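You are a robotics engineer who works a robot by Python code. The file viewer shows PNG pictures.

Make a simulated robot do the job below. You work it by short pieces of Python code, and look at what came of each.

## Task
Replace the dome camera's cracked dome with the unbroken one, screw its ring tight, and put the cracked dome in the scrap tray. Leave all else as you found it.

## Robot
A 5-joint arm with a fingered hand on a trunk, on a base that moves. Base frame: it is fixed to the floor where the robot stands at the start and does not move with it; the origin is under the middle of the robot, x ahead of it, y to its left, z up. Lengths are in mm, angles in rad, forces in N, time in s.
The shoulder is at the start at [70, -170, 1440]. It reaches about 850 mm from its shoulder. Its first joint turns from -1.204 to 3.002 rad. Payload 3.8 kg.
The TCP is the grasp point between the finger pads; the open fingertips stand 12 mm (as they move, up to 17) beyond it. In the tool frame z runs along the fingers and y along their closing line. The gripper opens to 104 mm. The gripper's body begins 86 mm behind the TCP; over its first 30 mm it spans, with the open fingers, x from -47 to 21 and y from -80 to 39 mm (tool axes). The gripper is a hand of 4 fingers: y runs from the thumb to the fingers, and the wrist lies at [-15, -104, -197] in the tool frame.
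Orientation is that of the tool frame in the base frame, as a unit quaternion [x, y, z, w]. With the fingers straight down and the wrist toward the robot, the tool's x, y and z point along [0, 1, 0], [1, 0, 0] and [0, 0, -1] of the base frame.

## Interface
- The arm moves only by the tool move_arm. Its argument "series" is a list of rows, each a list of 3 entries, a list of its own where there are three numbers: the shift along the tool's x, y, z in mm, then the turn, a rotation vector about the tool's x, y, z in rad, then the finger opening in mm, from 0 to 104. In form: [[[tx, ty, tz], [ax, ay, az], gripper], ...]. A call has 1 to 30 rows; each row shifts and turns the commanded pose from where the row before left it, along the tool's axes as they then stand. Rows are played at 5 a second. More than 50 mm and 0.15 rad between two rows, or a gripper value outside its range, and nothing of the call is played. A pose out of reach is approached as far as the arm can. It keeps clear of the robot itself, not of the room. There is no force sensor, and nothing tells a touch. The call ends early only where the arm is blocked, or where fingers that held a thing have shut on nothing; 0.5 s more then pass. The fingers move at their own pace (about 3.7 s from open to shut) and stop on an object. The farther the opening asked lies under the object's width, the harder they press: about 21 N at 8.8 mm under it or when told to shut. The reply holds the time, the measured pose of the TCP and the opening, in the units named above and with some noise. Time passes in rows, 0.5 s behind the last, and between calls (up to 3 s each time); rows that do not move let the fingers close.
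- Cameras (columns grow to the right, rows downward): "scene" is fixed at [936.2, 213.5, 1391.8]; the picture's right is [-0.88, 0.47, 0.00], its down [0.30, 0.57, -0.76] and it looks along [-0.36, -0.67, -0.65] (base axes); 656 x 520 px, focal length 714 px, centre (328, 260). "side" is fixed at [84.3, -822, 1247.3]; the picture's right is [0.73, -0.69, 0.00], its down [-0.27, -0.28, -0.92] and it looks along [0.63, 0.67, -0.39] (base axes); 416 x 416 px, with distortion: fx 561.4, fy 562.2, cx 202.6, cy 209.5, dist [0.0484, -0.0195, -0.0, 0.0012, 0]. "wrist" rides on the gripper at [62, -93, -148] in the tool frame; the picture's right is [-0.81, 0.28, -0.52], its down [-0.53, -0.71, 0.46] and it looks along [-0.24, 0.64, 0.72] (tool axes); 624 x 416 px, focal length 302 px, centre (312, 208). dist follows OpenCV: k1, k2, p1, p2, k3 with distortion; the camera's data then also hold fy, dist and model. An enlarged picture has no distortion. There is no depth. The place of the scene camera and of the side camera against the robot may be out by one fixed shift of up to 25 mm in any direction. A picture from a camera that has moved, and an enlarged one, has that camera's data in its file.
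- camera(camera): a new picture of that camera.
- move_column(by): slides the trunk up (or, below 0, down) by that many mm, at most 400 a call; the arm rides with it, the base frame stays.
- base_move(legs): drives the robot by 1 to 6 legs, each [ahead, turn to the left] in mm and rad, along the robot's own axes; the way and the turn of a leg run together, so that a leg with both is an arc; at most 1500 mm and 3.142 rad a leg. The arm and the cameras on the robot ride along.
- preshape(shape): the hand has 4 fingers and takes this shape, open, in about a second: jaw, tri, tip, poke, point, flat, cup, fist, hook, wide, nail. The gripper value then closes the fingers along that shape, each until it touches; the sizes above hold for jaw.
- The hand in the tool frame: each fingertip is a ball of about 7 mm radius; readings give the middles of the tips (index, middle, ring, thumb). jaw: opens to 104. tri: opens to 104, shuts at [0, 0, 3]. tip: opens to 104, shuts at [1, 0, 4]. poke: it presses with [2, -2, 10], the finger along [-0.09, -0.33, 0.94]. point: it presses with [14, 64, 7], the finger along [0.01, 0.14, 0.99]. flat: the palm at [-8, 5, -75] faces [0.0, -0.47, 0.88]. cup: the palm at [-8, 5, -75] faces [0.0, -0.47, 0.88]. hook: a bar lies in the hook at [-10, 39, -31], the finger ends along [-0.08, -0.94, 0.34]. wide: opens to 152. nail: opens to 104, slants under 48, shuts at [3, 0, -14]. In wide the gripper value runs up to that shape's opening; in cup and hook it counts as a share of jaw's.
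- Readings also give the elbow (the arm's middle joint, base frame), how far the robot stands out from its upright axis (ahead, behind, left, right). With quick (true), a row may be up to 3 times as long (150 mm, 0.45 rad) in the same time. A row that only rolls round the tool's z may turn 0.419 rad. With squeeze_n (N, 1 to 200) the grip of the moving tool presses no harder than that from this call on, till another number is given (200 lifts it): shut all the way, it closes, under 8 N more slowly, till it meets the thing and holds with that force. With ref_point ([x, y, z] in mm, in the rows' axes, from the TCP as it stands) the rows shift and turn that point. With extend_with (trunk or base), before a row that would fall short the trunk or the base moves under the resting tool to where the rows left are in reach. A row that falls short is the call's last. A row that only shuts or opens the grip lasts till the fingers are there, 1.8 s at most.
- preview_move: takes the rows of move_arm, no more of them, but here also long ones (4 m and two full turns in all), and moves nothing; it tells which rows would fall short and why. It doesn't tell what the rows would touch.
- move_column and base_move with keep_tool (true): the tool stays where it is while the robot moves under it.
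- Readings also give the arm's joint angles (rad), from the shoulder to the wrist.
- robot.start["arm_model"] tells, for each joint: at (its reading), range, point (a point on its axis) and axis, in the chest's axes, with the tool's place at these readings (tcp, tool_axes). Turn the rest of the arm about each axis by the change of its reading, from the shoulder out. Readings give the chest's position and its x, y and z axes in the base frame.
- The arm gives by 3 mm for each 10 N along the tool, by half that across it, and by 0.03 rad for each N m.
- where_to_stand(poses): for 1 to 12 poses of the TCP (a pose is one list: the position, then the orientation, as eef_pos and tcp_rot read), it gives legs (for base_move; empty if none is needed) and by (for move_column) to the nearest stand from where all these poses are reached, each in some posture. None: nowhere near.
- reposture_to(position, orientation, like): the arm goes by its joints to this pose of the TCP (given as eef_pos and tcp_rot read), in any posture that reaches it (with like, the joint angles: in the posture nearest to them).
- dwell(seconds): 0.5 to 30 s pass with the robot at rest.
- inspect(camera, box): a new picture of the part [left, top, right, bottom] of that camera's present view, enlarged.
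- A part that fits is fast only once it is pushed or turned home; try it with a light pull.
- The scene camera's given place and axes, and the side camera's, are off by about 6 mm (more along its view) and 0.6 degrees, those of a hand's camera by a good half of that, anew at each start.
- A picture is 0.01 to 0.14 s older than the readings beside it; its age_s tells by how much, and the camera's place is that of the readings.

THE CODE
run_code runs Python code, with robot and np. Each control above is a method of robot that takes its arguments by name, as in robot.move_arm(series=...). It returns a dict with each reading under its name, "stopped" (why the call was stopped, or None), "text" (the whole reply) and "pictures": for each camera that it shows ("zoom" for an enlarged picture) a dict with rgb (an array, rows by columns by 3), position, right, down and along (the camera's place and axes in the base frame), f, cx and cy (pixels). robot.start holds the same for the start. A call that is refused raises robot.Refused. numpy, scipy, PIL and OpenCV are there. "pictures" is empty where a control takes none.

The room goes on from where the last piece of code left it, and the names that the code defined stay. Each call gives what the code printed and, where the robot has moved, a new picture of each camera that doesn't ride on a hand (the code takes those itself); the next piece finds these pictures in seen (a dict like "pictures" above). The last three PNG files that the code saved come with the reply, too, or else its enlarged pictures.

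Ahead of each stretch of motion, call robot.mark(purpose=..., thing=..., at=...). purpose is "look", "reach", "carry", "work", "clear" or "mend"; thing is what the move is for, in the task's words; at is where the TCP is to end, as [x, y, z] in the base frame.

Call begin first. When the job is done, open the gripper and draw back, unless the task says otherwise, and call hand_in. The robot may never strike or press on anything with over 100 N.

Request:
begin()

```text
The code runs in /workdir/runs/start0.
time: 0.0
eef_pos: [287.3, -473.8, 933.1]
tcp_rot: [0.707, 0.707, 0.001, 0.0]
grip_width: 103.6
shape: jaw
fingertips: [[6.1, 58.6, 2.9], [-10.6, 59.4, 4.7], [-27.9, 58.9, -1.3], [-0.2, -58.6, 2.0]]
joint angles: [-0.925, 1.279, 0.0, 1.696, 0.0, -0.127, 1.279]
elbow: [9.6, -494.4, 1361.1]
trunk travel left (down, up): [-893.0, 47.0]
robot x, y, heading: [-1.2, 3.7, 0.003]
stands out: [364.0, 272.0, 309.0, 568.0]
chest position: [-0.4, -0.1, 1439.9]
chest axes: [[1.0, 0.0, 0.0], [0.0, 1.0, 0.0003], [0.0, -0.0003, 1.0]]
at 0 s; pictures: scene, side
```

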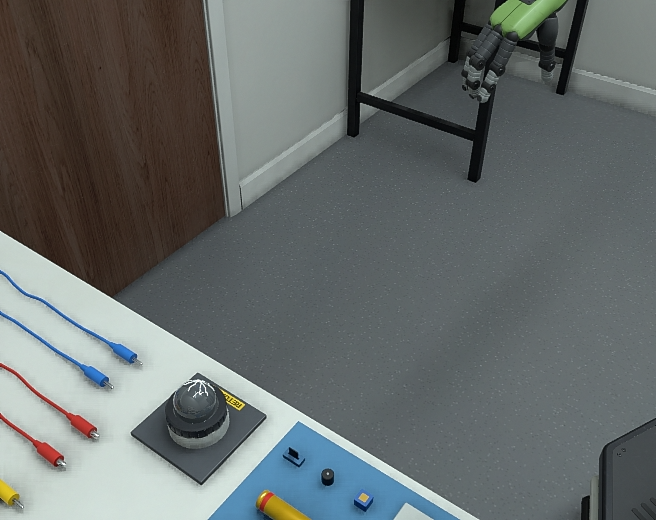

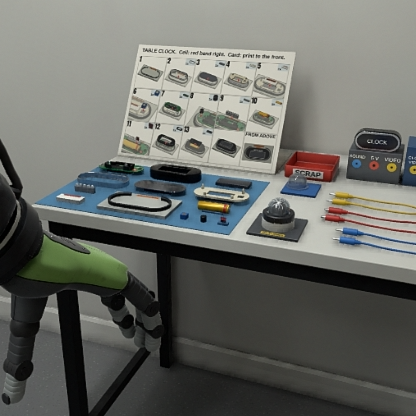

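```python
from PIL import Image
print({k:v for k,v in robot.start.items() if k not in ('pictures','text')})
for c,p in robot.start['pictures'].items():
    print(c,{k:v for k,v in p.items() if k!='rgb'})
Z={}
def insp(cam,box,name):
    r=robot.inspect(camera=cam,box=box)
    p=r['pictures']['zoom']; Z[name]=p
    Image.fromarray(p['rgb']).save(name+'.png')
    print(name,p['rgb'].shape,{k:v for k,v in p.items() if k!='rgb'})
    return p
insp('scene',[125,360,275,495],'s1')
insp('side',[240,140,350,250],'d1')
insp('side',[245,185,315,255],'d2')
```

```text
{'stopped': None, 'time': 0.0, 'eef_pos': [287.3, -473.8, 933.1], 'tcp_rot': [0.707, 0.707, 0.001, 0.0], 'grip_width': 103.6, 'shape': 'jaw', 'fingertips': [[6.1, 58.6, 2.9], [-10.6, 59.4, 4.7], [-27.9, 58.9, -1.3], [-0.2, -58.6, 2.0]], 'joint angles': [-0.925, 1.279, 0.0, 1.696, 0.0, -0.127, 1.279], 'elbow': [9.6, -494.4, 1361.1], 'trunk travel left (down, up)': [-893.0, 47.0], 'robot x, y, heading': [-1.2, 3.7, 0.003], 'stands out': [364.0, 272.0, 309.0, 568.0], 'chest position': [-0.4, -0.1, 1439.9], 'chest axes': [[1.0, 0.0, 0.0], [0.0, 1.0, 0.0003], [0.0, -0.0003, 1.0]], 'arm_model': {'at': [-0.92502, 1.28002, 0.0, 1.69733, 0.0, -0.12654, 1.28002], 'range': [[-1.15192, 2.96706], [-0.40143, 2.56563], [0.0, 0.0], [0.03491, 2.51327], [0.0, 0.0], [-2.00713, 2.00713], [-3.00197, 3.00197]], 'point': [[70.0, -100.0, 0.1], [70.0, -169.2, 0.1], [46.7, -266.7, -17.4], [10.1, -494.5, -82.0], [62.4, -511.7, -160.0], [183.0, -488.4, -308.5], [216.1, -488.4, -352.4]], 'axis': [[0.0, -1.0, 0.0003], [-0.6018, 0.0002, 0.7986], [0.0, 0.0, 0.0], [0.7651, -0.2865, 0.5766], [0.0, 0.0, 0.0], [0.7651, -0.2865, 0.5766], [0.6018, -0.0003, -0.7987]], 'slides': [False, False, False, False, False, False, False], 'tcp': [287.5, -473.5, -505.8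], 'tool_axes': [[0.0, 1.0, -0.0004], [1.0, 0.0, 0.0], [0.0, -0.0004, -1.0]]}}
scene {'position': array([ 936.2,  213.5, 1391.8]), 'right': array([-0.8836,  0.4682,  0.    ]), 'down': array([ 0.3042,  0.5741, -0.7602]), 'along': array([-0.3559, -0.6717, -0.6497]), 'f': 714.3, 'cx': 328.0, 'cy': 260.0, 'age_s': 0.035}
wrist {'position': array([ 193.8, -411.9, 1081.6]), 'right': array([ 0.275 , -0.8108,  0.5166]), 'down': array([-0.7131, -0.5324, -0.4562]), 'along': array([ 0.6449, -0.243 , -0.7246]), 'f': 302.3, 'cx': 312.0, 'cy': 208.0, 'age_s': 0.049}
side {'position': array([  84.3, -822. , 1247.3]), 'right': array([ 0.7257, -0.688 ,  0.    ]), 'down': array([-0.2666, -0.2812, -0.9219]), 'along': array([ 0.6343,  0.669 , -0.3875]), 'f': 561.4, 'cx': 202.6, 'cy': 209.5, 'fy': 562.2, 'dist': array([ 0.0484, -0.0195, -0.    ,  0.0012,  0.    ]), 'model': 'radial', 'age_s': 0.055}
s1 (520, 656, 3) {'position': array([ 936.2,  213.5, 1391.8]), 'right': array([-0.8836,  0.4682,  0.    ]), 'down': array([ 0.3042,  0.5741, -0.7602]), 'along': array([-0.3559, -0.6717, -0.6497]), 'f': 2751.5, 'cx': 821.0, 'cy': -385.2, 'age_s': 0.035}
d1 (416, 416, 3) {'position': array([  84.3, -822. , 1247.3]), 'right': array([ 0.7257, -0.688 ,  0.    ]), 'down': array([-0.2666, -0.2812, -0.9219]), 'along': array([ 0.6343,  0.669 , -0.3875]), 'f': 2127.6, 'cx': -141.1, 'cy': 262.5, 'age_s': 0.055}
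d2 (416, 416, 3) {'position': array([  84.3, -822. , 1247.3]), 'right': array([ 0.7257, -0.688 ,  0.    ]), 'down': array([-0.2666, -0.2812, -0.9219]), 'along': array([ 0.6343,  0.669 , -0.3875]), 'f': 3345.8, 'cx': -252.4, 'cy': 145.6, 'age_s': 0.055}
at 0 s; pictures: s1.png, d1.png, d2.png
```

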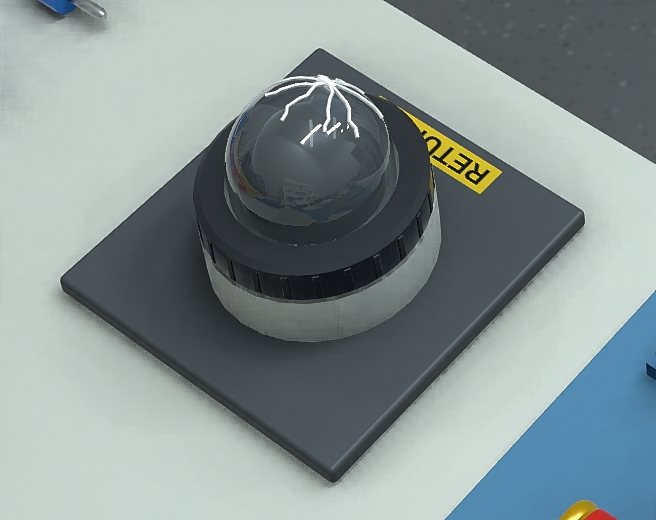

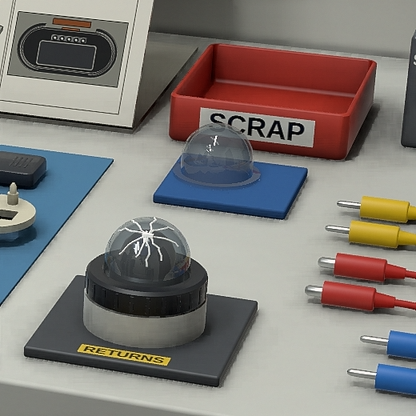

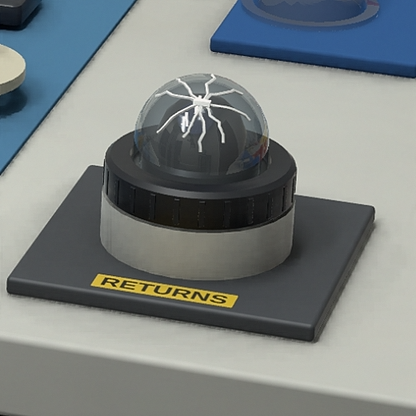

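```python
insp('side',[272,160,332,205],'d3')
insp('side',[275,135,355,200],'d4')
insp('side',[290,110,416,270],'d5')
Image.fromarray(robot.start['pictures']['wrist']['rgb']).save('w0.png')
```

```text
d3 (416, 416, 3) {'position': array([  84.3, -822. , 1247.3]), 'right': array([ 0.7257, -0.688 ,  0.    ]), 'down': array([-0.2666, -0.2812, -0.9219]), 'along': array([ 0.6343,  0.669 , -0.3875]), 'f': 3914.2, 'cx': -483.4, 'cy': 395.7, 'age_s': 0.055}
d4 (416, 416, 3) {'position': array([  84.3, -822. , 1247.3]), 'right': array([ 0.7257, -0.688 ,  0.    ]), 'down': array([-0.2666, -0.2812, -0.9219]), 'along': array([ 0.6343,  0.669 , -0.3875]), 'f': 2939.7, 'cx': -378.4, 'cy': 427.0, 'age_s': 0.055}
d5 (416, 416, 3) {'position': array([  84.3, -822. , 1247.3]), 'right': array([ 0.7257, -0.688 ,  0.    ]), 'down': array([-0.2666, -0.2812, -0.9219]), 'along': array([ 0.6343,  0.669 , -0.3875]), 'f': 1465.4, 'cx': -138.7, 'cy': 258.5, 'age_s': 0.055}
at 0 s; pictures: d4.png, d5.png, w0.png
```

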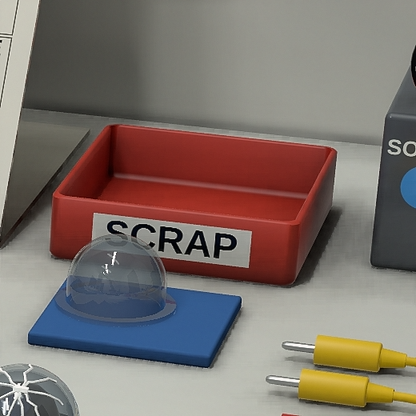

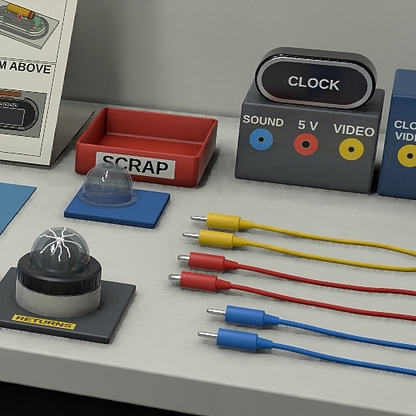

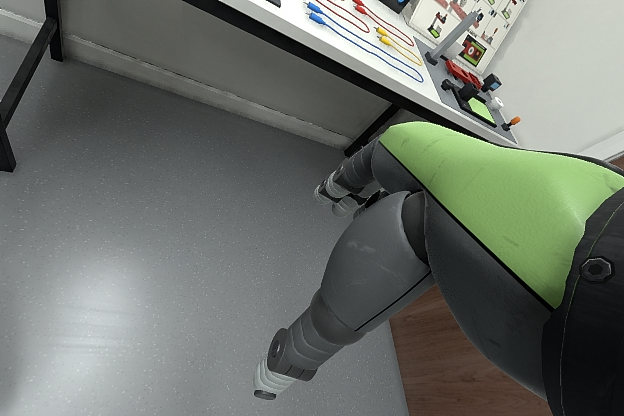

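View /workdir/runs/start0/d3.png

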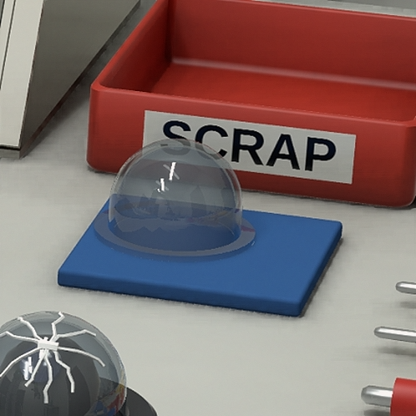

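```python
def ray(p,u,v):
    d=p['along']+p['right']*(u-p['cx'])/p['f']+p['down']*(v-p['cy'])/p.get('fy',p['f'])
    return np.array(p['position'],float),d/np.linalg.norm(d)
def tri(obs):
    A=np.zeros((3,3));b=np.zeros(3);R=[]
    for p,u,v in obs:
        o,d=ray(p,u,v);M=np.eye(3)-np.outer(d,d);A+=M;b+=M@o;R.append((o,M))
    x=np.linalg.solve(A,b)
    return x,[round(float(np.linalg.norm(M@(x-o))),1) for o,M in R]
def proj(p,X):
    d=np.asarray(X,float)-p['position']
    z=d@p['along']
    return np.stack([p['cx']+p['f']*(d@p['right'])/z,p['cy']+p.get('fy',p['f'])*(d@p['down'])/z],-1)
def onz(p,u,v,z):
    o,d=ray(p,u,v);return o+d*(z-o[2])/d[2]
np.set_printoptions(precision=3,suppress=True)
# plate top corners
for n,a,b in [('front-left',(584,212),(7,280)),('front-right',(319,48),(315,327)),('back-right',(61,281),(375,206)),('crack',(329,82),(201,102))]:
    print(n,tri([(Z['s1'],*a),(Z['d2'],*b)]))
```

```text
front-left (array([ 783.014, -203.023,  812.201]), [1.7, 1.7])
front-right (array([ 824.915, -287.814,  812.065]), [1.1, 1.1])
back-right (array([ 909.301, -246.156,  812.227]), [0.6, 0.6])
crack (array([ 836.516, -231.099,  864.373]), [1.0, 1.0])
at 0 s; pictures: none, as the robot has not moved
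```

```python
p=insp('scene',[150,370,250,455],'s2')
p=insp('side',[254,190,304,240],'d6')
for n in ['s2','d6','d3']:
    im=Image.fromarray(Z[n]['rgb']); im.resize((im.width*2,im.height*2),Image.LANCZOS).save(n+'x.png')
```

```text
s2 (520, 656, 3) {'position': array([ 936.2,  213.5, 1391.8]), 'right': array([-0.884,  0.468,  0.   ]), 'down': array([ 0.304,  0.574, -0.76 ]), 'along': array([-0.356, -0.672, -0.65 ]), 'f': 4370.1, 'cx': 1111.1, 'cy': -672.9, 'age_s': 0.035}
d6 (416, 416, 3) {'position': array([  84.3, -822. , 1247.3]), 'right': array([ 0.726, -0.688,  0.   ]), 'down': array([-0.267, -0.281, -0.922]), 'along': array([ 0.634,  0.669, -0.388]), 'f': 4684.2, 'cx': -428.3, 'cy': 162.2, 'age_s': 0.055}
at 0 s; pictures: s2x.png, d6x.png, d3x.png
```

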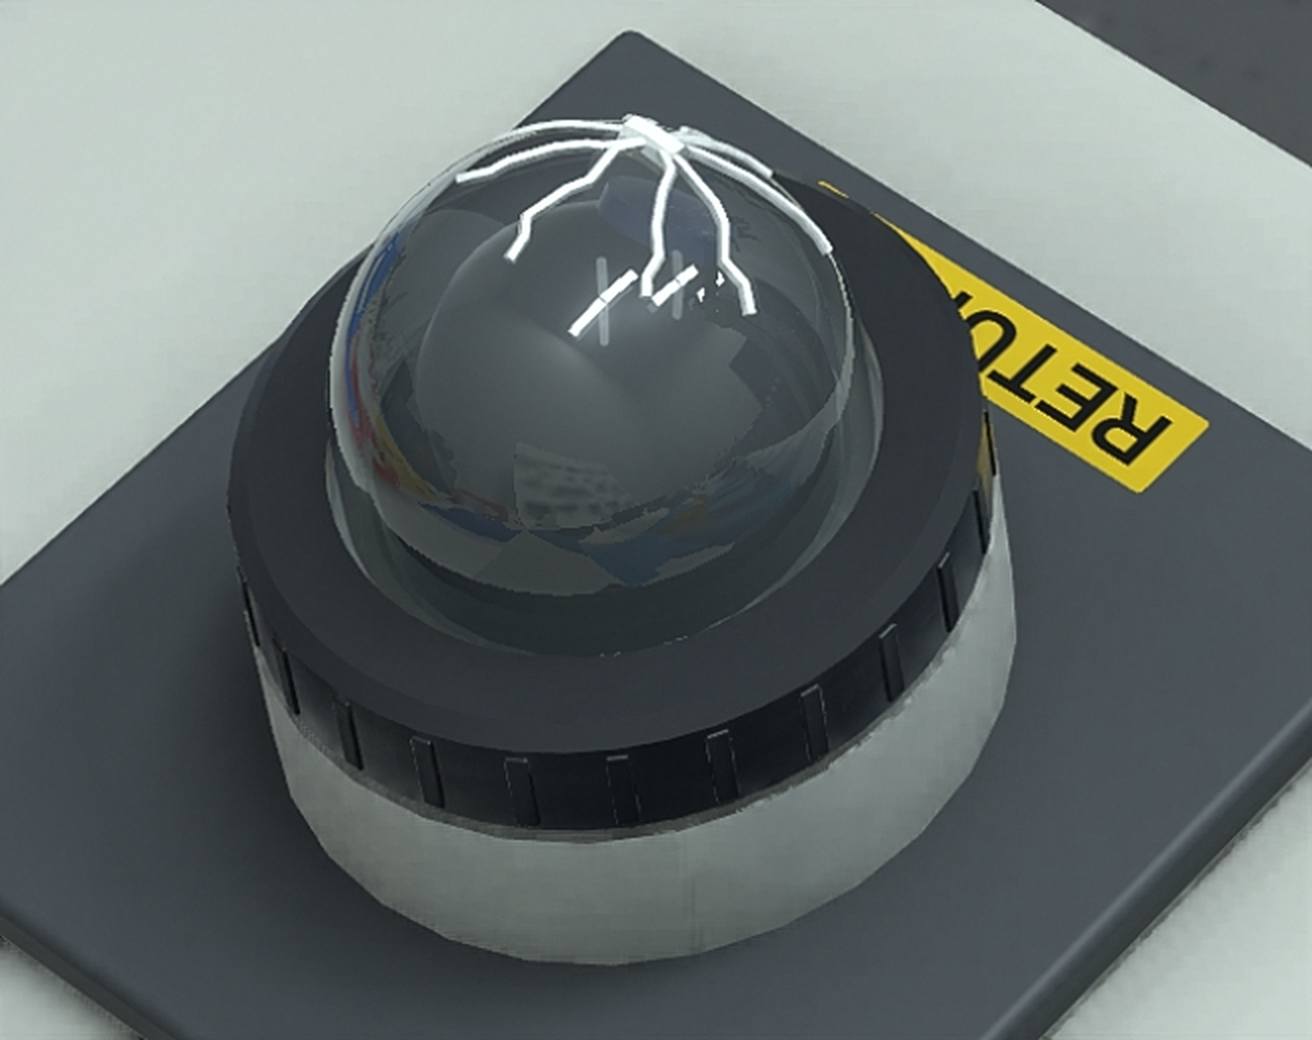

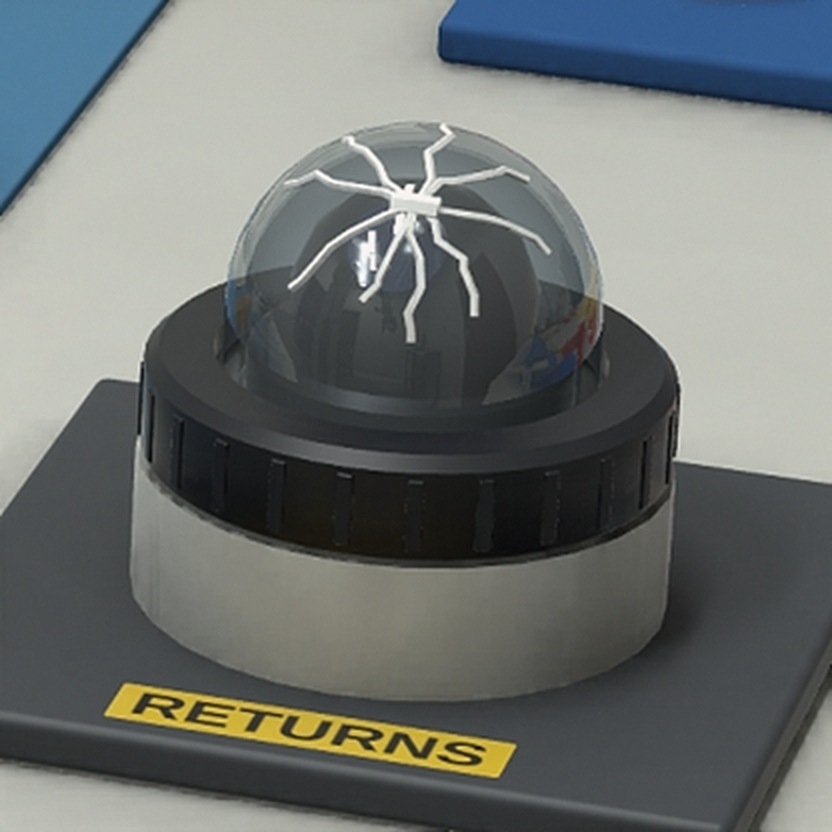

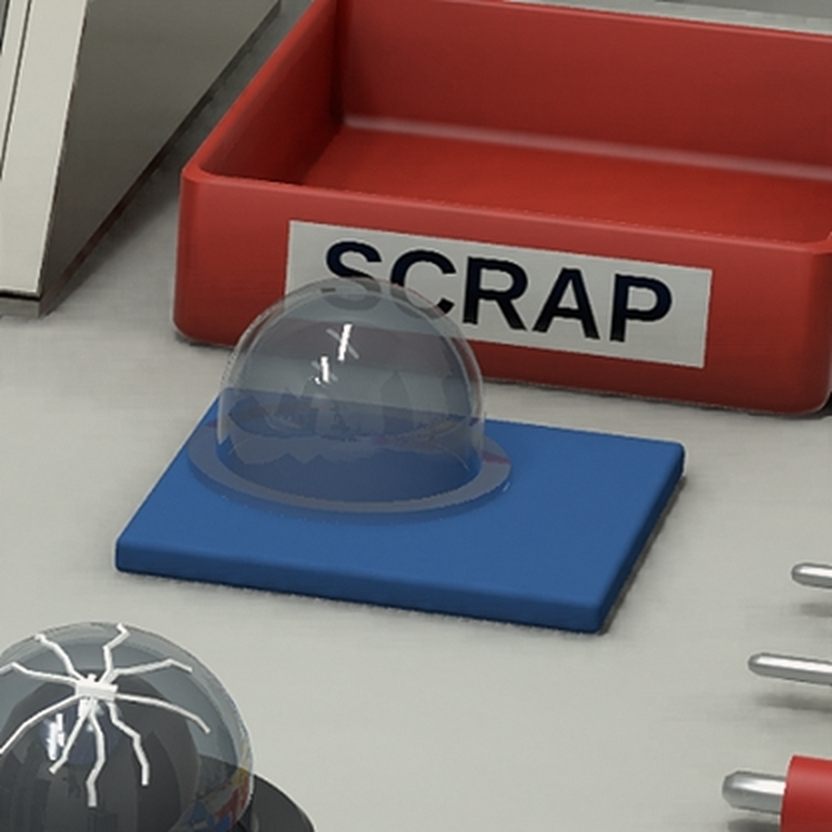

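```python
from scipy.optimize import least_squares
import cv2
TH=np.linspace(0,2*np.pi,721)
def circ(c,r): return np.stack([c[0]+r*np.cos(TH),c[1]+r*np.sin(TH),np.full_like(TH,c[2])],1)
def cdist(p,c,r,pts):
    P=proj(p,circ(c,r)); out=[]
    for q in pts:
        A=P[:-1];B=P[1:];d=B-A;t=np.clip(((q-A)*d).sum(1)/(d*d).sum(1),0,1)
        out.append(np.min(np.linalg.norm(A+d*t[:,None]-q,axis=1)))
    return np.array(out)
def fitc(obs,x0):
    f=lambda x: np.concatenate([cdist(p,x[:3],x[3],pts) for p,pts in obs])
    s=least_squares(f,x0);return s.x,np.sqrt(np.mean(s.fun**2))
h=lambda L:(np.array(L,float)+0.5)/2-0.5
print('base bottom',fitc([(Z['s2'],h([(291,795),(329,857),(440,935),(527,960),(614,964),(700,953),(782,928),(909,845),(968,766),(1003,710),(1016,640)])),(Z['d6'],h([(133,595),(165,636),(230,672),(330,696),(430,701),(530,692),(610,664),(660,625)]))],[846,-225,812,33]))
print('base top',fitc([(Z['s2'],h([(262,665),(300,730),(390,800),(480,832),(580,842),(700,830),(800,790),(900,712),(970,610)])),(Z['d6'],h([(140,468),(200,520),(300,555),(420,568),(530,562),(620,535),(670,497)]))],[846,-225,828,33]))
print('ring top outer',fitc([(Z['s2'],h([(229,500),(255,600),(330,682),(430,732),(560,752),(700,727),(830,668),(930,565),(980,430)])),(Z['d6'],h([(141,365),(180,412),(280,455),(420,473),(540,465),(620,440),(676,395)]))],[846,-225,840,33]))
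print('ring top inner',fitc([(Z['s2'],h([(326,480),(360,570),(450,635),(570,657),(690,638),(800,570),(865,490),(884,410)])),(Z['d6'],h([(215,345),(245,385),(320,413),(420,423),(520,418),(590,392),(611,365)]))],[846,-225,842,24]))
def sph(obs,x0):
    def f(x):
        o=[]
        for p,pts in obs:
            for u,v in pts:
                a,d=ray(p,u,v);w=x[:3]-a;o.append(np.linalg.norm(w-d*(w@d))-x[3])
        return o
    s=least_squares(f,x0);return s.x,np.sqrt(np.mean(s.fun**2))
print('dome',sph([(Z['s2'],h([(330,380),(345,295),(400,205),(480,143),(590,118),(780,185),(835,265),(853,350)])),(Z['d6'],h([(227,290),(245,222),(300,157),(420,121),(520,157),(575,215),(603,295)]))],[846,-225,845,23]))
for n,(u,v) in dict(fl=(118,541),fr=(600,605),br=(684,445)).items(): print('pad',n,onz(Z['d3'],*h([u,v]),812))
for n,(u,v) in dict(fl=(118,571),fr=(600,633),br=(684,472)).items(): print('padb',n,onz(Z['d3'],*h([u,v]),806))
```

```text
base bottom (array([ 846.514, -225.246,  812.723,   29.355]), np.float64(4.417438064805322))
base top (array([ 846.336, -225.264,  828.874,   29.558]), np.float64(3.7277655278137565))
ring top outer (array([ 846.362, -225.223,  840.208,   29.305]), np.float64(4.503064153566108))
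ring top inner (array([ 846.581, -224.696,  842.109,   21.584]), np.float64(3.42865236141515))
dome (array([ 846.541, -224.148,  847.42 ,   20.613]), np.float64(0.9952438709910624))
pad fl [ 988.286 -113.367  812.   ]
pad fr [1020.265 -181.17   812.   ]
pad br [1087.761 -148.39   812.   ]
padb fl [ 990.542 -111.936  806.   ]
padb fr [1023.541 -179.349  806.   ]
padb br [1091.186 -146.536  806.   ]
at 0 s; pictures: none, as the robot has not moved
```

```python
pts=h([(188,455),(200,478),(250,502),(330,514),(400,514),(470,500),(500,485),(511,468)])
for z in (812,813,814,815):
    s=least_squares(lambda x:cdist(Z['d3'],[x[0],x[1],z],x[2],pts),[1030,-110,25]);print('flange',z,s.x,np.sqrt(np.mean(s.fun**2)))
pts=h([(219,400),(232,350),(270,303),(350,277),(430,302),(468,345),(484,405)])
print(sph([(Z['d3'],pts)],[1030,-110,825,20.6]))
def f(x):
    o=[]
    for u,v in pts:
        a,d=ray(Z['d3'],u,v);w=x[:3]-a;o.append(np.linalg.norm(w-d*(w@d))-20.6)
    return o
s=least_squares(f,[1030,-110,825]);print(s.x,s.fun)
for n,(u,v) in dict(fl=(51,257),fr=(296,288)).items(): print('tray bottom',n,onz(Z['d4'],u,v,806))
for z in (832,835,838):
  print(z,[onz(Z['d4'],u,v,z) for (u,v) in [(51,194),(301,223),(338,148),(107,124)]])
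sc=robot.start['pictures']['scene'];sd=robot.start['pictures']['side']
print('edge',onz(sc,0,231,806),onz(sc,478,519,806))
print('mat corner',onz(sc,299,421,807),onz(sc,208,519,807))
print('plugs',[onz(sc,u,v,811) for u,v in [(141,364),(113,387),(99,438),(66,467),(24,509)]])
print('plugs side',[onz(Z['d5'],u,v,811) for u,v in [(198,334),(205,309),(170,277),(177,256),(183,235),(191,217)]])
print('board',onz(Z['d1'],134,132,806),onz(Z['d1'],198,47,806))
print('box',onz(Z['d5'],235,180,806),onz(Z['d5'],375,197,806))
p=insp('side',[110,30,310,200],'d7')
p=insp('side',[20,130,300,416],'d8')
p=insp('scene',[440,0,590,120],'s3')
```

```text
flange 812 [1043.313 -115.179   25.523] 0.9502437371290428
flange 813 [1041.11  -116.803   25.464] 0.9502437371290859
flange 814 [1038.907 -118.426   25.406] 0.9502437371290794
flange 815 [1036.704 -120.05    25.347] 0.9502437371290777
(array([  84.333, -821.976, 1247.285,    0.001]), np.float64(2.8093406706132314e-06))
[1032.357 -123.303  825.616] [-0.088  0.013  0.157 -0.084 -0.046 -0.011  0.056]
tray bottom fl [1082.24   -49.807  806.   ]
tray bottom fr [1128.032 -149.018  806.   ]
832 [array([1090.002,  -41.681,  832.   ]), array([1137.577, -142.284,  832.   ]), array([1242.214,  -91.051,  832.   ]), array([1194.129,    7.784,  832.   ])]
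835 [array([1082.737,  -47.318,  835.   ]), array([1129.969, -147.194,  835.   ]), array([1233.849,  -96.331,  835.   ]), array([1186.112,    1.79 ,  835.   ])]
838 [array([1075.472,  -52.955,  838.   ]), array([1122.36 , -152.104,  838.   ]), array([1225.485, -101.611,  838.   ]), array([1178.095,   -4.204,  838.   ])]
edge [ 971.689 -647.921  806.   ] [663.254 -17.704 806.   ]
mat corner [ 757.094 -186.299  807.   ] [ 874.798 -129.155  807.   ]
plugs [array([ 874.874, -329.339,  811.   ]), array([ 909.666, -312.311,  811.   ]), array([ 938.402, -256.282,  811.   ]), array([ 973.821, -238.496,  811.   ]), array([1016.329, -212.455,  811.   ])]
plugs side [array([ 873.963, -324.081,  811.   ]), array([ 911.925, -303.831,  811.   ]), array([ 941.086, -253.021,  811.   ]), array([ 978.654, -232.703,  811.   ]), array([1018.306, -210.395,  811.   ]), array([1056.309, -191.596,  811.   ])]
board [1077.012  -25.563  806.   ] [1250.056   59.973  806.   ]
box [1172.357 -158.17   806.   ] [1222.798 -265.809  806.   ]
d7 (416, 416, 3) {'position': array([  84.3, -822. , 1247.3]), 'right': array([ 0.726, -0.688,  0.   ]), 'down': array([-0.267, -0.281, -0.922]), 'along': array([ 0.634,  0.669, -0.388]), 'f': 1169.6, 'cx': 192.6, 'cy': 403.7, 'age_s': 0.055}
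d8 (416, 416, 3) {'position': array([  84.3, -822. , 1247.3]), 'right': array([ 0.726, -0.688,  0.   ]), 'down': array([-0.267, -0.281, -0.922]), 'along': array([ 0.634,  0.669, -0.388]), 'f': 821.5, 'cx': 269.9, 'cy': 115.9, 'age_s': 0.055}
s3 (520, 656, 3) {'position': array([ 936.2,  213.5, 1391.8]), 'right': array([-0.884,  0.468,  0.   ]), 'down': array([ 0.304,  0.574, -0.76 ]), 'along': array([-0.356, -0.672, -0.65 ]), 'f': 3095.5, 'cx': -482.3, 'cy': 1126.7, 'age_s': 0.035}
at 0 s; pictures: d7.png, d8.png, s3.png
```

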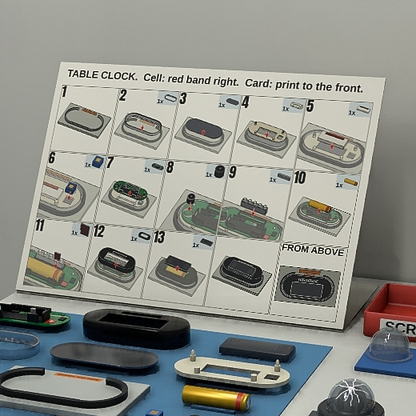

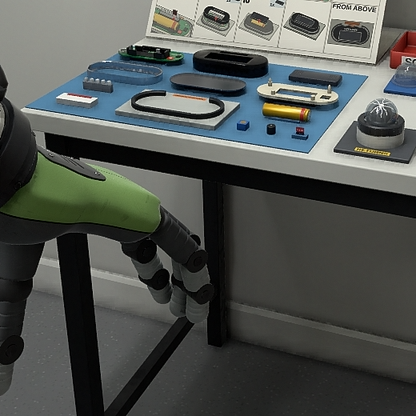

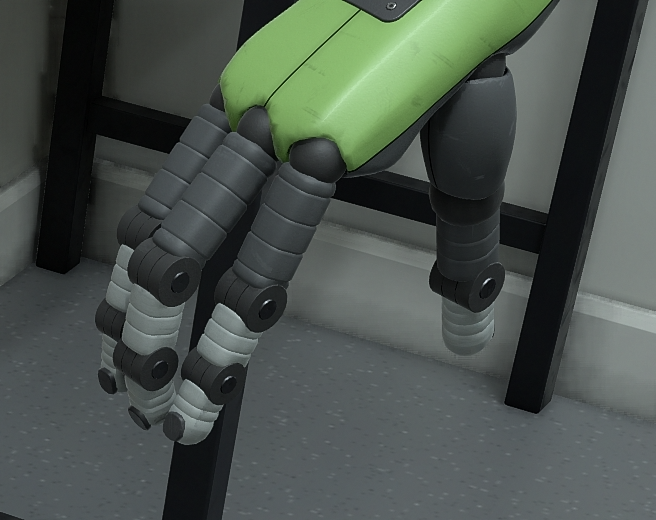

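```python
from scipy.spatial.transform import Rotation as Rot
def tips(r):
    R=Rot.from_quat(r['tcp_rot']).as_matrix();return np.array(r['eef_pos'])+np.array(r['fingertips'])@R.T
T0=tips(robot.start);print(T0)
insp('scene',[455,45,565,115],'s4')
insp('side',[95,275,180,360],'d9')
insp('side',[0,345,70,415],'d10')
def overlay(name,pts=None,rad=7,circles=(),sc=2,out=None):
    p=Z[name] if isinstance(name,str) else name
    im=cv2.resize(p['rgb'],None,fx=sc,fy=sc,interpolation=cv2.INTER_CUBIC).copy()
    if pts is not None:
      for X in pts:
        u=(proj(p,X)+0.5)*sc-0.5;z=(np.array(X)-p['position'])@p['along']
        cv2.circle(im,(int(u[0]),int(u[1])),max(1,int(rad*p['f']/z*sc)),(255,0,0),1);cv2.circle(im,(int(u[0]),int(u[1])),2,(255,0,0),-1)
    for c,r in circles:
        P=(proj(p,circ(c,r))+0.5)*sc-0.5
        cv2.polylines(im,[(P*16).astype(np.int32)],True,(0,255,0),1,cv2.LINE_AA,4)
    Image.fromarray(im).save((out or name+'o')+'.png')
for n in ['s4','d9','d10']: overlay(n,T0)
```

```text
[[ 345.904 -467.696  930.292]
 [ 346.707 -484.393  928.469]
 [ 346.198 -501.702  934.444]
 [ 228.703 -473.997  931.017]]
s4 (520, 656, 3) {'position': array([ 936.2,  213.5, 1391.8]), 'right': array([-0.884,  0.468,  0.   ]), 'down': array([ 0.304,  0.574, -0.76 ]), 'along': array([-0.356, -0.672, -0.65 ]), 'f': 4260.1, 'cx': -757.4, 'cy': 1333.5, 'age_s': 0.035}
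d9 (416, 416, 3) {'position': array([  84.3, -822. , 1247.3]), 'right': array([ 0.726, -0.688,  0.   ]), 'down': array([-0.267, -0.281, -0.922]), 'along': array([ 0.634,  0.669, -0.388]), 'f': 2752.8, 'cx': 526.5, 'cy': -319.5, 'age_s': 0.055}
d10 (416, 416, 3) {'position': array([  84.3, -822. , 1247.3]), 'right': array([ 0.726, -0.688,  0.   ]), 'down': array([-0.267, -0.281, -0.922]), 'along': array([ 0.634,  0.669, -0.388]), 'f': 3357.7, 'cx': 1203.4, 'cy': -802.5, 'age_s': 0.055}
at 0 s; pictures: s4o.png, d9o.png, d10o.png
```

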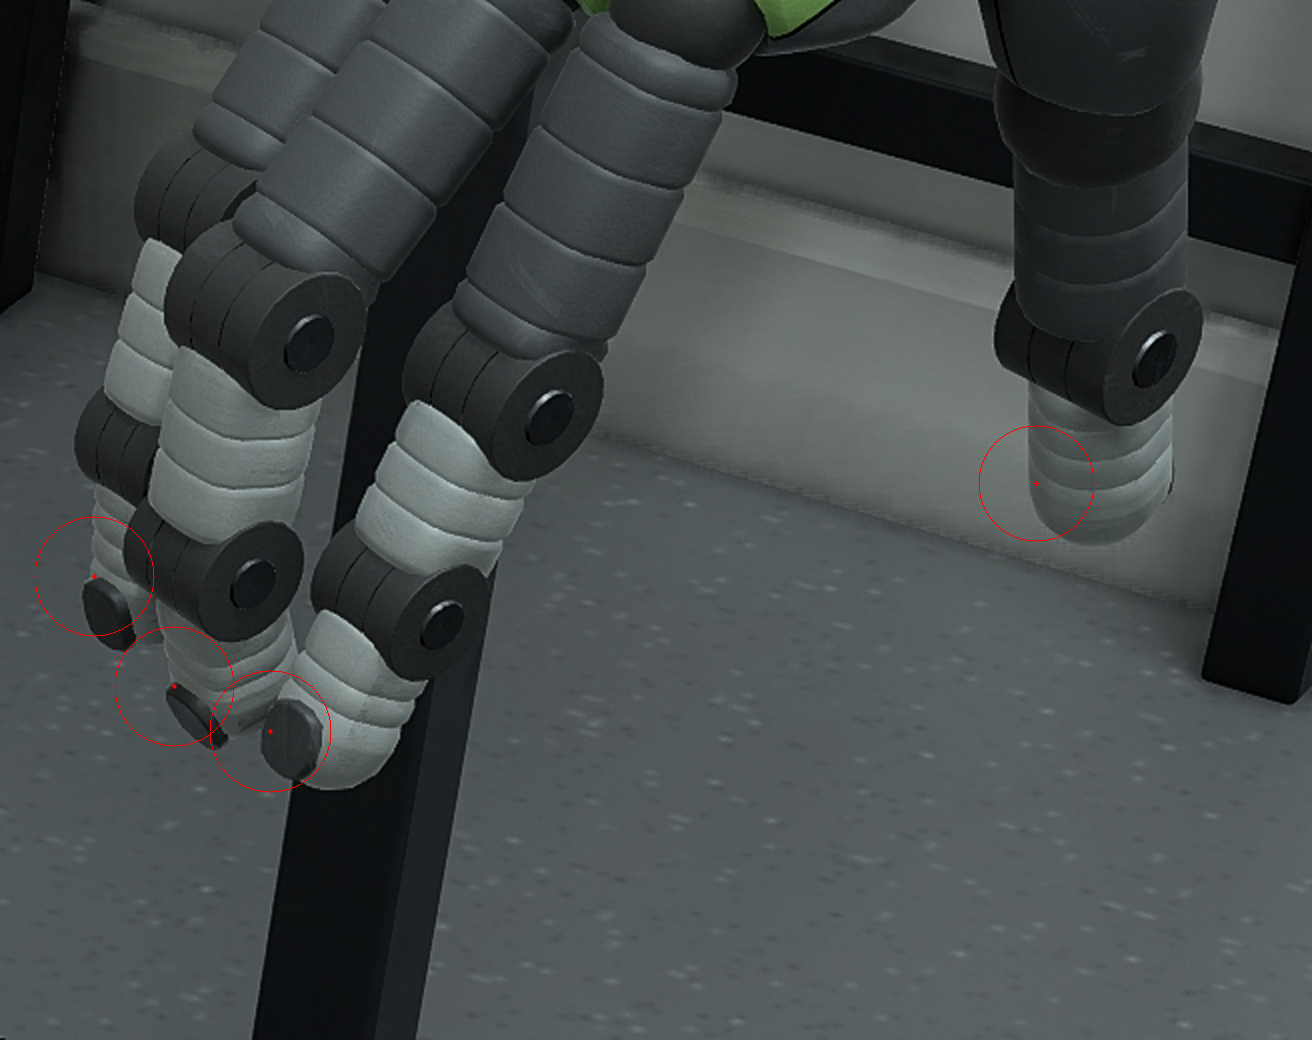

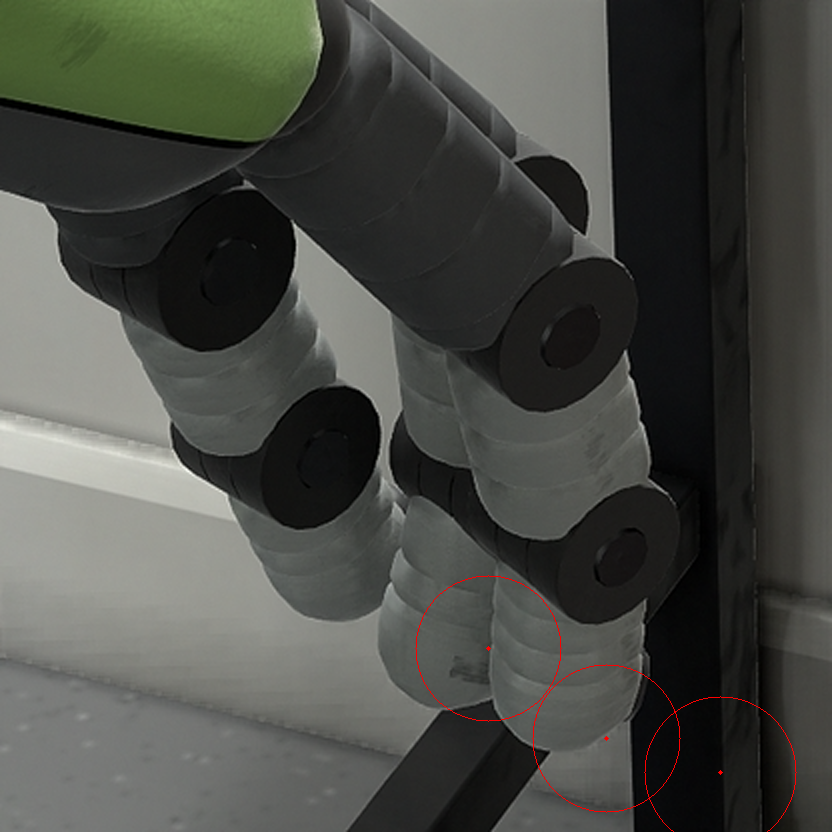

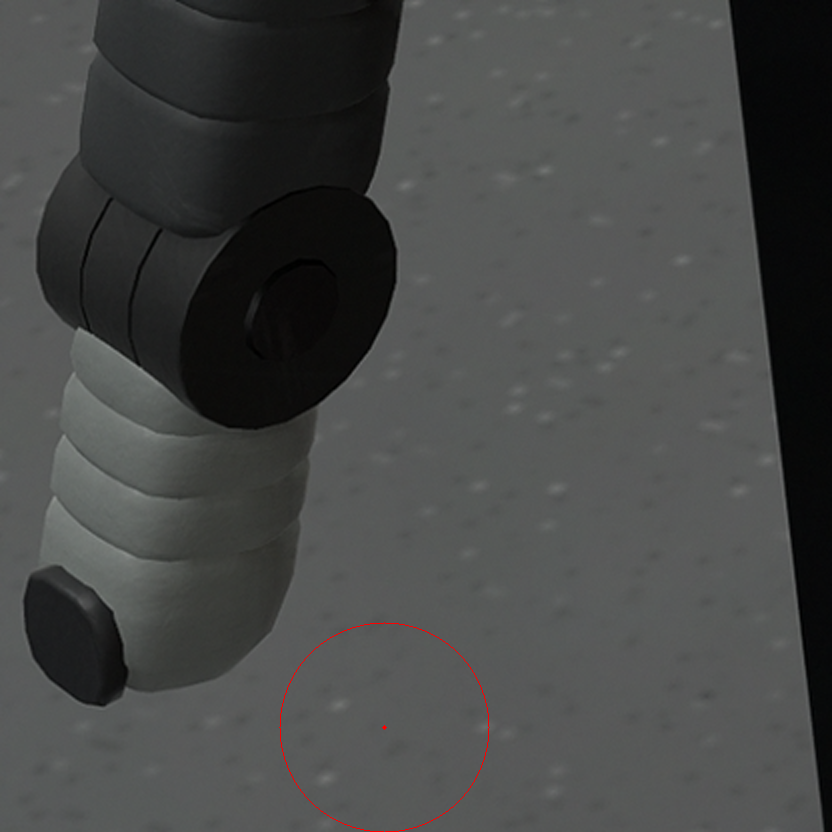

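```python
a=tri([(Z['s4'],*h([1097,483])),(Z['d10'],*h([170,582]))]);print(a,T0[3]-a[0])
a=tri([(Z['s4'],*h([333,728])),(Z['d9'],*h([333,548]))]);print(a,T0[0]-a[0])
a=tri([(Z['s4'],*h([234,680])),(Z['d9'],*h([450,637]))]);print(a,T0[1]-a[0])
print(robot.start['text'])
insp('wrist',[255,0,395,70],'w1')
```

```text
(array([ 225.19 , -462.015,  936.687]), [4.6, 4.6]) [  3.513 -11.982  -5.671]
(array([ 342.952, -454.41 ,  936.214]), [4.2, 4.2]) [  2.952 -13.286  -5.923]
(array([ 343.846, -471.324,  934.462]), [4.1, 4.1]) [  2.86  -13.069  -5.993]
time: 0.0
eef_pos: [287.3, -473.8, 933.1]
tcp_rot: [0.707, 0.707, 0.001, 0.0]
grip_width: 103.6
shape: jaw
fingertips: [[6.1, 58.6, 2.9], [-10.6, 59.4, 4.7], [-27.9, 58.9, -1.3], [-0.2, -58.6, 2.0]]
joint angles: [-0.925, 1.279, 0.0, 1.696, 0.0, -0.127, 1.279]
elbow: [9.6, -494.4, 1361.1]
trunk travel left (down, up): [-893.0, 47.0]
robot x, y, heading: [-1.2, 3.7, 0.003]
stands out: [364.0, 272.0, 309.0, 568.0]
chest position: [-0.4, -0.1, 1439.9]
chest axes: [[1.0, 0.0, 0.0], [0.0, 1.0, 0.0003], [0.0, -0.0003, 1.0]]
w1 (416, 624, 3) {'position': array([ 193.8, -411.9, 1081.6]), 'right': array([ 0.275, -0.811,  0.517]), 'down': array([-0.713, -0.532, -0.456]), 'along': array([ 0.645, -0.243, -0.725]), 'f': 1347.5, 'cx': 254.1, 'cy': 927.1, 'age_s': 0.049}
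at 0 s; pictures: w1.png
```

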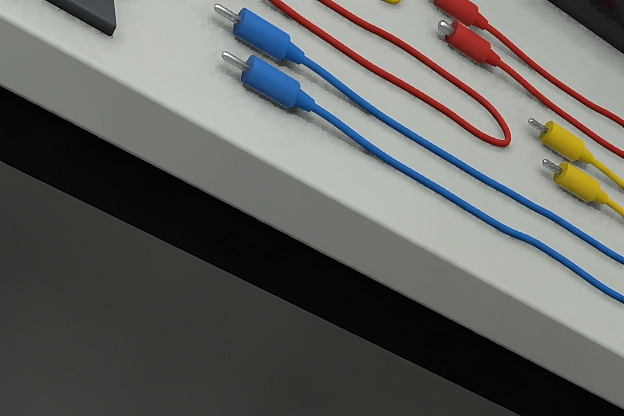

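```python
AM=robot.start['arm_model']
q0=np.array(AM['at']);PT=np.array(AM['point']);AX=np.array(AM['axis']);RG=np.array(AM['range']);JI=[0,1,3,5,6]
tcp0=np.array(AM['tcp']);R0=np.array(AM['tool_axes']).T
def rv(a,t):
    a=a/np.linalg.norm(a);K=np.array([[0,-a[2],a[1]],[a[2],0,-a[0]],[-a[1],a[0],0]]);return np.eye(3)+np.sin(t)*K+(1-np.cos(t))*K@K
def fk(q5,full=False):
    R=np.eye(3);t=np.zeros(3);P=[]
    for k,j in enumerate(JI):
        P.append(R@PT[j]+t)
        Rj=rv(AX[j],q5[k]-q0[j]);tj=PT[j]-Rj@PT[j]
        t=R@tj+t;R=R@Rj
    if full: return R@tcp0+t,R@R0,P
    return R@tcp0+t,R@R0
RD=np.array([[0,1,0],[1,0,0],[0,0,-1.]]).T
def Ryaw(y): return rv(np.array([0,0,1.]),y)@RD
def ik(xy,R,qi):
    # returns joints and the TCP height relative to the chest
    def f(q):
        p,Rq=fk(q);return np.r_[(p[:2]-xy)/200,Rot.from_matrix(Rq@R.T).as_rotvec()]
    s=least_squares(f,np.clip(qi,RG[JI,0]+1e-4,RG[JI,1]-1e-4),bounds=(RG[JI,0],RG[JI,1]),xtol=1e-6,ftol=1e-8,max_nfev=40)
    return s.x,fk(s.x)[0][2],np.linalg.norm(s.fun)
qs=q0[JI]
for sgn in (1,-1):
    q=qs.copy()
    for y in np.arange(0,2.6,0.2)*sgn:
        q,z,e=ik(tcp0[:2],Ryaw(y),q);print(round(y,1),q,round(z),round(e,4))
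        if e>0.05:break
for a in (1.5,-1.5):
    r=robot.preview_move(series=[[[0,0,0],[0,0,a/10],104]]*20);print(r['text'])
for a in (1,-1):
    r=robot.preview_move(series=[[[0,0,a*10],[0,0,0],104]]*25);print(r['text'])
```

```text
0.0 [-0.925  1.28   1.697 -0.126  1.28 ] -506 0.0
0.2 [-0.961  1.352  1.645  0.049  1.19 ] -498 0.0
0.4 [-0.998  1.43   1.595  0.215  1.1  ] -488 0.0
0.6 [-1.036  1.511  1.546  0.373  1.007] -477 0.0
0.8 [-1.076  1.595  1.498  0.52   0.909] -466 0.0
1.0 [-1.12   1.68   1.451  0.654  0.804] -455 0.0
1.2 [-1.152  1.749  1.404  0.782  0.688] -443 0.0266
1.4 [-1.152  1.788  1.352  0.923  0.57 ] -426 0.1124
-0.0 [-0.925  1.28   1.697 -0.126  1.28 ] -506 0.0
-0.2 [-0.891  1.218  1.752 -0.308  1.376] -510 0.0
-0.4 [-0.865  1.18   1.814 -0.499  1.494] -509 0.0
-0.6 [-0.884  1.225  1.907 -0.706  1.702] -493 0.0
-0.8 [-1.065  1.525  2.032 -0.907  2.208] -462 0.0
-1.0 [-1.152  1.635  2.079 -1.03   2.507] -454 0.0638
would fall short: row 5, 7, 9, 12, 15, 17, 18, 19, 20 (row 5: the arm can't take that pose from this posture; short by 2.0 mm and 0.157 rad; no clear posture reaches the last pose from here; with extend_with the robot looks for a place from which the rows are in reach)
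fingertips at the last pose, as now bent (base frame): [[231.0, -488.0, 931.0], [228.0, -471.0, 930.0], [225.0, -454.0, 934.0], [346.0, -465.0, 932.0]]
would fall short: row 1, 2, 3, 4, 5, 6, 7, 8, 9, 10, 11, 12, 13, 14, 15, 16, 17, 18, 19, 20 (row 1: the arm can't take that pose from this posture; short by 2.0 mm and 0.052 rad; no clear posture reaches the last pose from here; with extend_with the robot looks for a place from which the rows are in reach)
fingertips at the last pose, as now bent (base frame): [[229.0, -471.0, 931.0], [231.0, -454.0, 930.0], [233.0, -438.0, 934.0], [346.0, -482.0, 932.0]]
would fall short: row 1, 2, 3, 4, 5, 6, 7, 8, 9, 10, 11, 12, 13, 14, 15, 16, 17, 18, 19, 20, 21, 22, 23, 24, 25 (row 1: the arm can't take that pose from this posture; short by 9.0 mm and 0.0 rad; the last pose is in reach with the trunk moved by -250.0 mm; with extend_with the robot looks for a place from which the rows are in reach)
fingertips at the last pose, as now bent (base frame): [[345.0, -468.0, 681.0], [346.0, -485.0, 680.0], [346.0, -502.0, 684.0], [228.0, -474.0, 682.0]]
would fall short: row 1, 2, 3, 4, 5, 6, 7, 8, 9, 10, 11, 12, 13, 14, 15, 16, 17, 18, 19, 20, 21, 22, 23, 24, 25 (row 1: the arm can't take that pose from this posture; short by 10.0 mm and 0.0 rad; no clear posture reaches the last pose from here; it does with the base -300.0 mm ahead and 0.0 to the left; with extend_with the robot looks for a place from which the rows are in reach)
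fingertips at the last pose, as now bent (base frame): [[345.0, -468.0, 1181.0], [346.0, -485.0, 1180.0], [346.0, -502.0, 1184.0], [228.0, -474.0, 1182.0]]
at 0 s; pictures: scene, side
```

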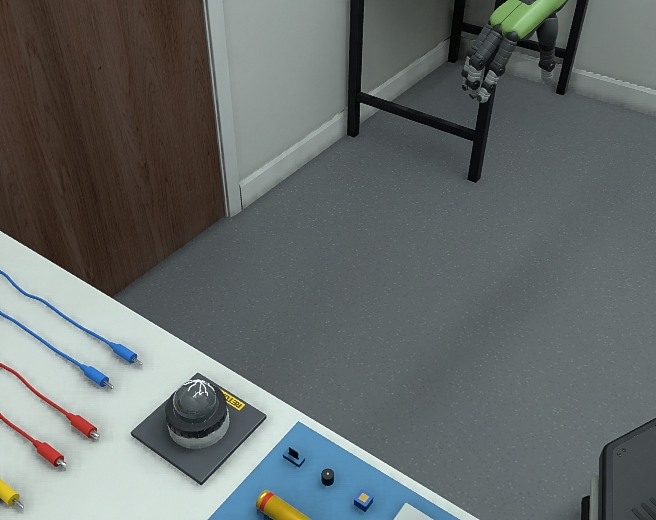

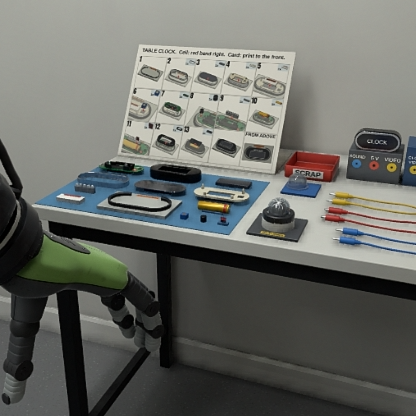

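```python
import time
S=PT[1].copy()
Wt=R0.T@(PT[5]-tcp0); At=R0.T@AX[6]; At/=np.linalg.norm(At)
print(Wt,At,R0.T@(PT[6]-tcp0))
n0=AX[3]/np.linalg.norm(AX[3])
print('plane offs',(PT[3]-S)@n0,(PT[5]-S)@n0,(PT[6]-S)@n0)
t=time.time()
res={}
for x in (200,300,400,500,600):
  for y in (-600,-500,-400,-300,-200,-100,0,100):
    az=np.arctan2(y-S[1],x-S[0])
    best=None
    for qi in ([-0.9,1.2,1.7,0,1.2],[0,0.2,1.5,-0.5,0.2],[0.5,0.5,1.,0,0.5]):
        r=ik(np.array([x,y]),Ryaw(round(az/0.2)*0.2+0.2),np.array(qi))
        if best is None or r[2]<best[2]-1e-4: best=r
    out={}
    for sgn in (1,-1):
        q=best[0].copy()
        for k in range(0,14):
            yw=round(az/0.2)*0.2+0.2+sgn*k*0.2
            q,z,e=ik(np.array([x,y]),Ryaw(yw),q)
            if e>0.005:break
            out[round(yw,1)]=round(z)
    if out: print(x,y,'from',min(out),[out[k] for k in sorted(out)])
print(time.time()-t)
```

```text
[ -14.979 -104.5   -197.294] [0.    0.602 0.799] [ -14.961  -71.4   -153.394]
plane offs 0.030101086367810094 -0.03166114267128598 -0.019590707041377553
200 -600 from -2.4 [-677, -689, -686, -677, -666, -657, -657, -546, -577, -573, -560, -544, -526, -505, -484, -463, -443]
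200 -200 from 0.0 [-500]
300 -600 from -0.8 [-474, -481, -484, -479, -468, -453, -434, -413, -390, -369, -350]
300 -500 from -2.8 [-653, -653, -626, -597, -577, -567, -564, -566, -574, -593, -652]
300 -400 from -1.6 [-435, -446, -460, -476, -494, -535, -463, -477, -481, -480, -476, -470, -463, -455, -448]
300 -300 from -0.6 [-403, -465]
400 -400 from -0.4 [-408, -401, -404, -406, -404, -399, -390, -379, -368, -359, -354, -356]
400 -300 from -0.2 [-362, -351, -354, -359, -360, -358, -351, -342, -331, -322, -317, -322, -340]
500 -500 from -0.4 [-390, -361, -341, -321, -298, -267, -225, -155]
500 -400 from -0.2 [-367, -342, -326, -310, -291, -266, -232, -184]
500 -300 from 0.0 [-321, -292, -271, -250, -221, -171]
500 0 from 0.4 [-581, -383]
600 -400 from -0.2 [-331, -265, -207, -126]
600 100 from 0.6 [-554]
3.048248291015625
at 0 s; pictures: none, as the robot has not moved
```

```python
AXn=[AX[j]/np.linalg.norm(AX[j]) for j in JI]
def fkj(q5):
    R=np.eye(3);t=np.zeros(3);P=[];A=[]
    for k,j in enumerate(JI):
        P.append(R@PT[j]+t);A.append(R@AXn[k])
        Rj=rv(AXn[k],q5[k]-q0[j]);tj=PT[j]-Rj@PT[j]
        t=R@tj+t;R=R@Rj
    p=R@tcp0+t;P=np.array(P);A=np.array(A)
    return p,R@R0,np.vstack([np.cross(A,p-P).T,A.T]),P
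def logR(R):
    v=np.array([R[2,1]-R[1,2],R[0,2]-R[2,0],R[1,0]-R[0,1]])/2;s=np.linalg.norm(v);c=(np.trace(R)-1)/2
    return v if s<1e-9 else v/s*np.arctan2(s,c)
LO=RG[JI,0]+0.03;HI=RG[JI,1]-0.03
def ikw(pos,R,q,w=(1,1,1,30,30,300),it=30):
    q=np.array(q,float);w=np.array(w,float)
    for i in range(it):
        p,Rq,J,P=fkj(q);e=np.r_[pos-p,logR(R@Rq.T)]
        Jw=J*w[:,None];dq=np.linalg.solve(Jw.T@Jw+0.5*np.eye(5),Jw.T@(e*w))
        m=np.abs(dq).max()
        if m>0.15:dq*=0.15/m
        q=np.clip(q+dq,LO,HI)
        if m<1e-4:break
    p,Rq,J,P=fkj(q);e=np.r_[pos-p,logR(R@Rq.T)]
    return q,e
def stroke(x,y,dh,ymid=0.6,tol=0.03,step=0.15):
    q,z,e=ik(np.array([x,y]),Ryaw(ymid),np.array([-0.6,1.2,1.9,0,1.2]))
    if e>0.01:return None
    pos=np.array([x,y,z+dh]);out={}
    for sgn in (1,-1):
        qq=q.copy()
        for k in range(0,16):
            yw=ymid+sgn*k*step
            q2,e=ikw(pos,Ryaw(yw),qq)
            tl=np.linalg.norm(e[3:5])
            if tl>tol or np.linalg.norm(e[:3])>0.7 or abs(e[5])>0.01:break
            out[round(yw,2)]=(q2,tl);qq=q2
    return pos,out
t=time.time();L=[]
for x in range(280,461,30):
  for y in range(-450,-149,30):
    for dh in (-8,0,8,16):
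        r=stroke(x,y,dh)
        if r and r[1]: L.append((max(r[1])-min(r[1]),r[0],min(r[1]),max(r[1]),np.mean([v[1] for v in r[1].values()])))
L.sort(key=lambda a:-a[0])
for l in L[:30]:print(l)
print(time.time()-t)
for z in (150,250,350): print(z,onz(sc,600,452,z),onz(sc,655,420,z),onz(sc,603,519,z))
print('legs',onz(sd,165,368,0))
```

```text
(1.05, array([ 280.   , -330.   , -460.227]), -0.45, 0.6, np.float64(0.006802782458590768))
(0.75, array([ 400.   , -240.   , -309.718]), 0.0, 0.75, np.float64(0.01151397719585054))
(0.6, array([ 310.   , -360.   , -454.101]), 0.0, 0.6, np.float64(0.01379525027329033))
(0.45, array([ 280.   , -300.   , -443.662]), 0.3, 0.75, np.float64(0.007701686725332713))
(0.45, array([ 310.  , -330.  , -441.94]), 0.3, 0.75, np.float64(0.009154055091771538))
(0.45, array([ 310.   , -300.   , -425.014]), 0.45, 0.9, np.float64(0.00862559056149944))
(0.45, array([ 400.   , -300.   , -360.221]), 0.3, 0.75, np.float64(0.014222545234003334))
(0.44999999999999996, array([ 340.   , -360.   , -434.493]), 0.15, 0.6, np.float64(0.012128931028794325))
(0.44999999999999996, array([ 430.   , -300.   , -333.659]), 0.15, 0.6, np.float64(0.015742199723895074))
(0.30000000000000004, array([ 340.   , -300.   , -405.145]), 0.6, 0.9, np.float64(0.0037909579812567006))
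(0.3, array([ 280.   , -270.   , -421.392]), 0.45, 0.75, np.float64(0.015336448731542149))
(0.3, array([ 400.   , -330.   , -377.086]), 0.3, 0.6, np.float64(0.0060563101846028075))
(0.3, array([ 400.   , -270.   , -338.114]), 0.45, 0.75, np.float64(0.007390114586406667))
(0.3, array([ 400.   , -210.   , -272.513]), 0.45, 0.75, np.float64(0.0024482331383746925))
(0.3, array([ 430.  , -270.  , -311.15]), 0.3, 0.6, np.float64(0.013211434559464615))
(0.15000000000000002, array([ 370.   , -300.   , -383.744]), 0.6, 0.75, np.float64(4.480846536399574e-05))
(0.14999999999999997, array([ 340.   , -330.   , -422.176]), 0.45, 0.6, np.float64(0.004366427577133003))
(0.14999999999999997, array([ 370.   , -330.   , -400.707]), 0.45, 0.6, np.float64(0.0030009846240397365))
(0.14999999999999997, array([ 430.  , -240.  , -281.43]), 0.45, 0.6, np.float64(0.012158242526941077))
(0.0, array([ 280.   , -450.   , -483.736]), 0.6, 0.6, np.float64(4.770869701189767e-12))
(0.0, array([ 280.   , -420.   , -483.535]), 0.6, 0.6, np.float64(4.301501965247124e-12))
(0.0, array([ 280.   , -390.   , -479.695]), 0.6, 0.6, np.float64(1.6652472131465117e-12))
(0.0, array([ 280.   , -360.   , -472.041]), 0.6, 0.6, np.float64(1.1983280139825379e-14))
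(0.0, array([ 280.   , -240.   , -391.877]), 0.6, 0.6, np.float64(7.176057207768661e-10))
(0.0, array([ 310.   , -450.   , -466.357]), 0.6, 0.6, np.float64(5.631686889560035e-15))
(0.0, array([ 310.   , -420.   , -466.066]), 0.6, 0.6, np.float64(5.439278035275837e-15))
(0.0, array([ 310.   , -390.   , -462.034]), 0.6, 0.6, np.float64(1.255031446983042e-15))
(0.0, array([ 310. , -270. , -402.5]), 0.6, 0.6, np.float64(8.641354808001278e-12))
(0.0, array([ 310.   , -240.   , -373.208]), 0.6, 0.6, np.float64(1.6173270639781956e-14))
(0.0, array([ 340.   , -450.   , -446.884]), 0.6, 0.6, np.float64(1.0196061475684358e-09))
3.5816898345947266
150 [  48.366 -279.56   150.   ] [-112.182 -284.392  150.   ] [ 150.092 -166.661  150.   ]
250 [ 119.861 -239.855  250.   ] [ -27.758 -244.298  250.   ] [ 213.396 -136.048  250.   ]
350 [ 191.357 -200.15   350.   ] [  56.666 -204.203  350.   ] [ 276.7   -105.434  350.   ]
legs [1067.895  402.935    0.   ]
at 0 s; pictures: none, as the robot has not moved
```

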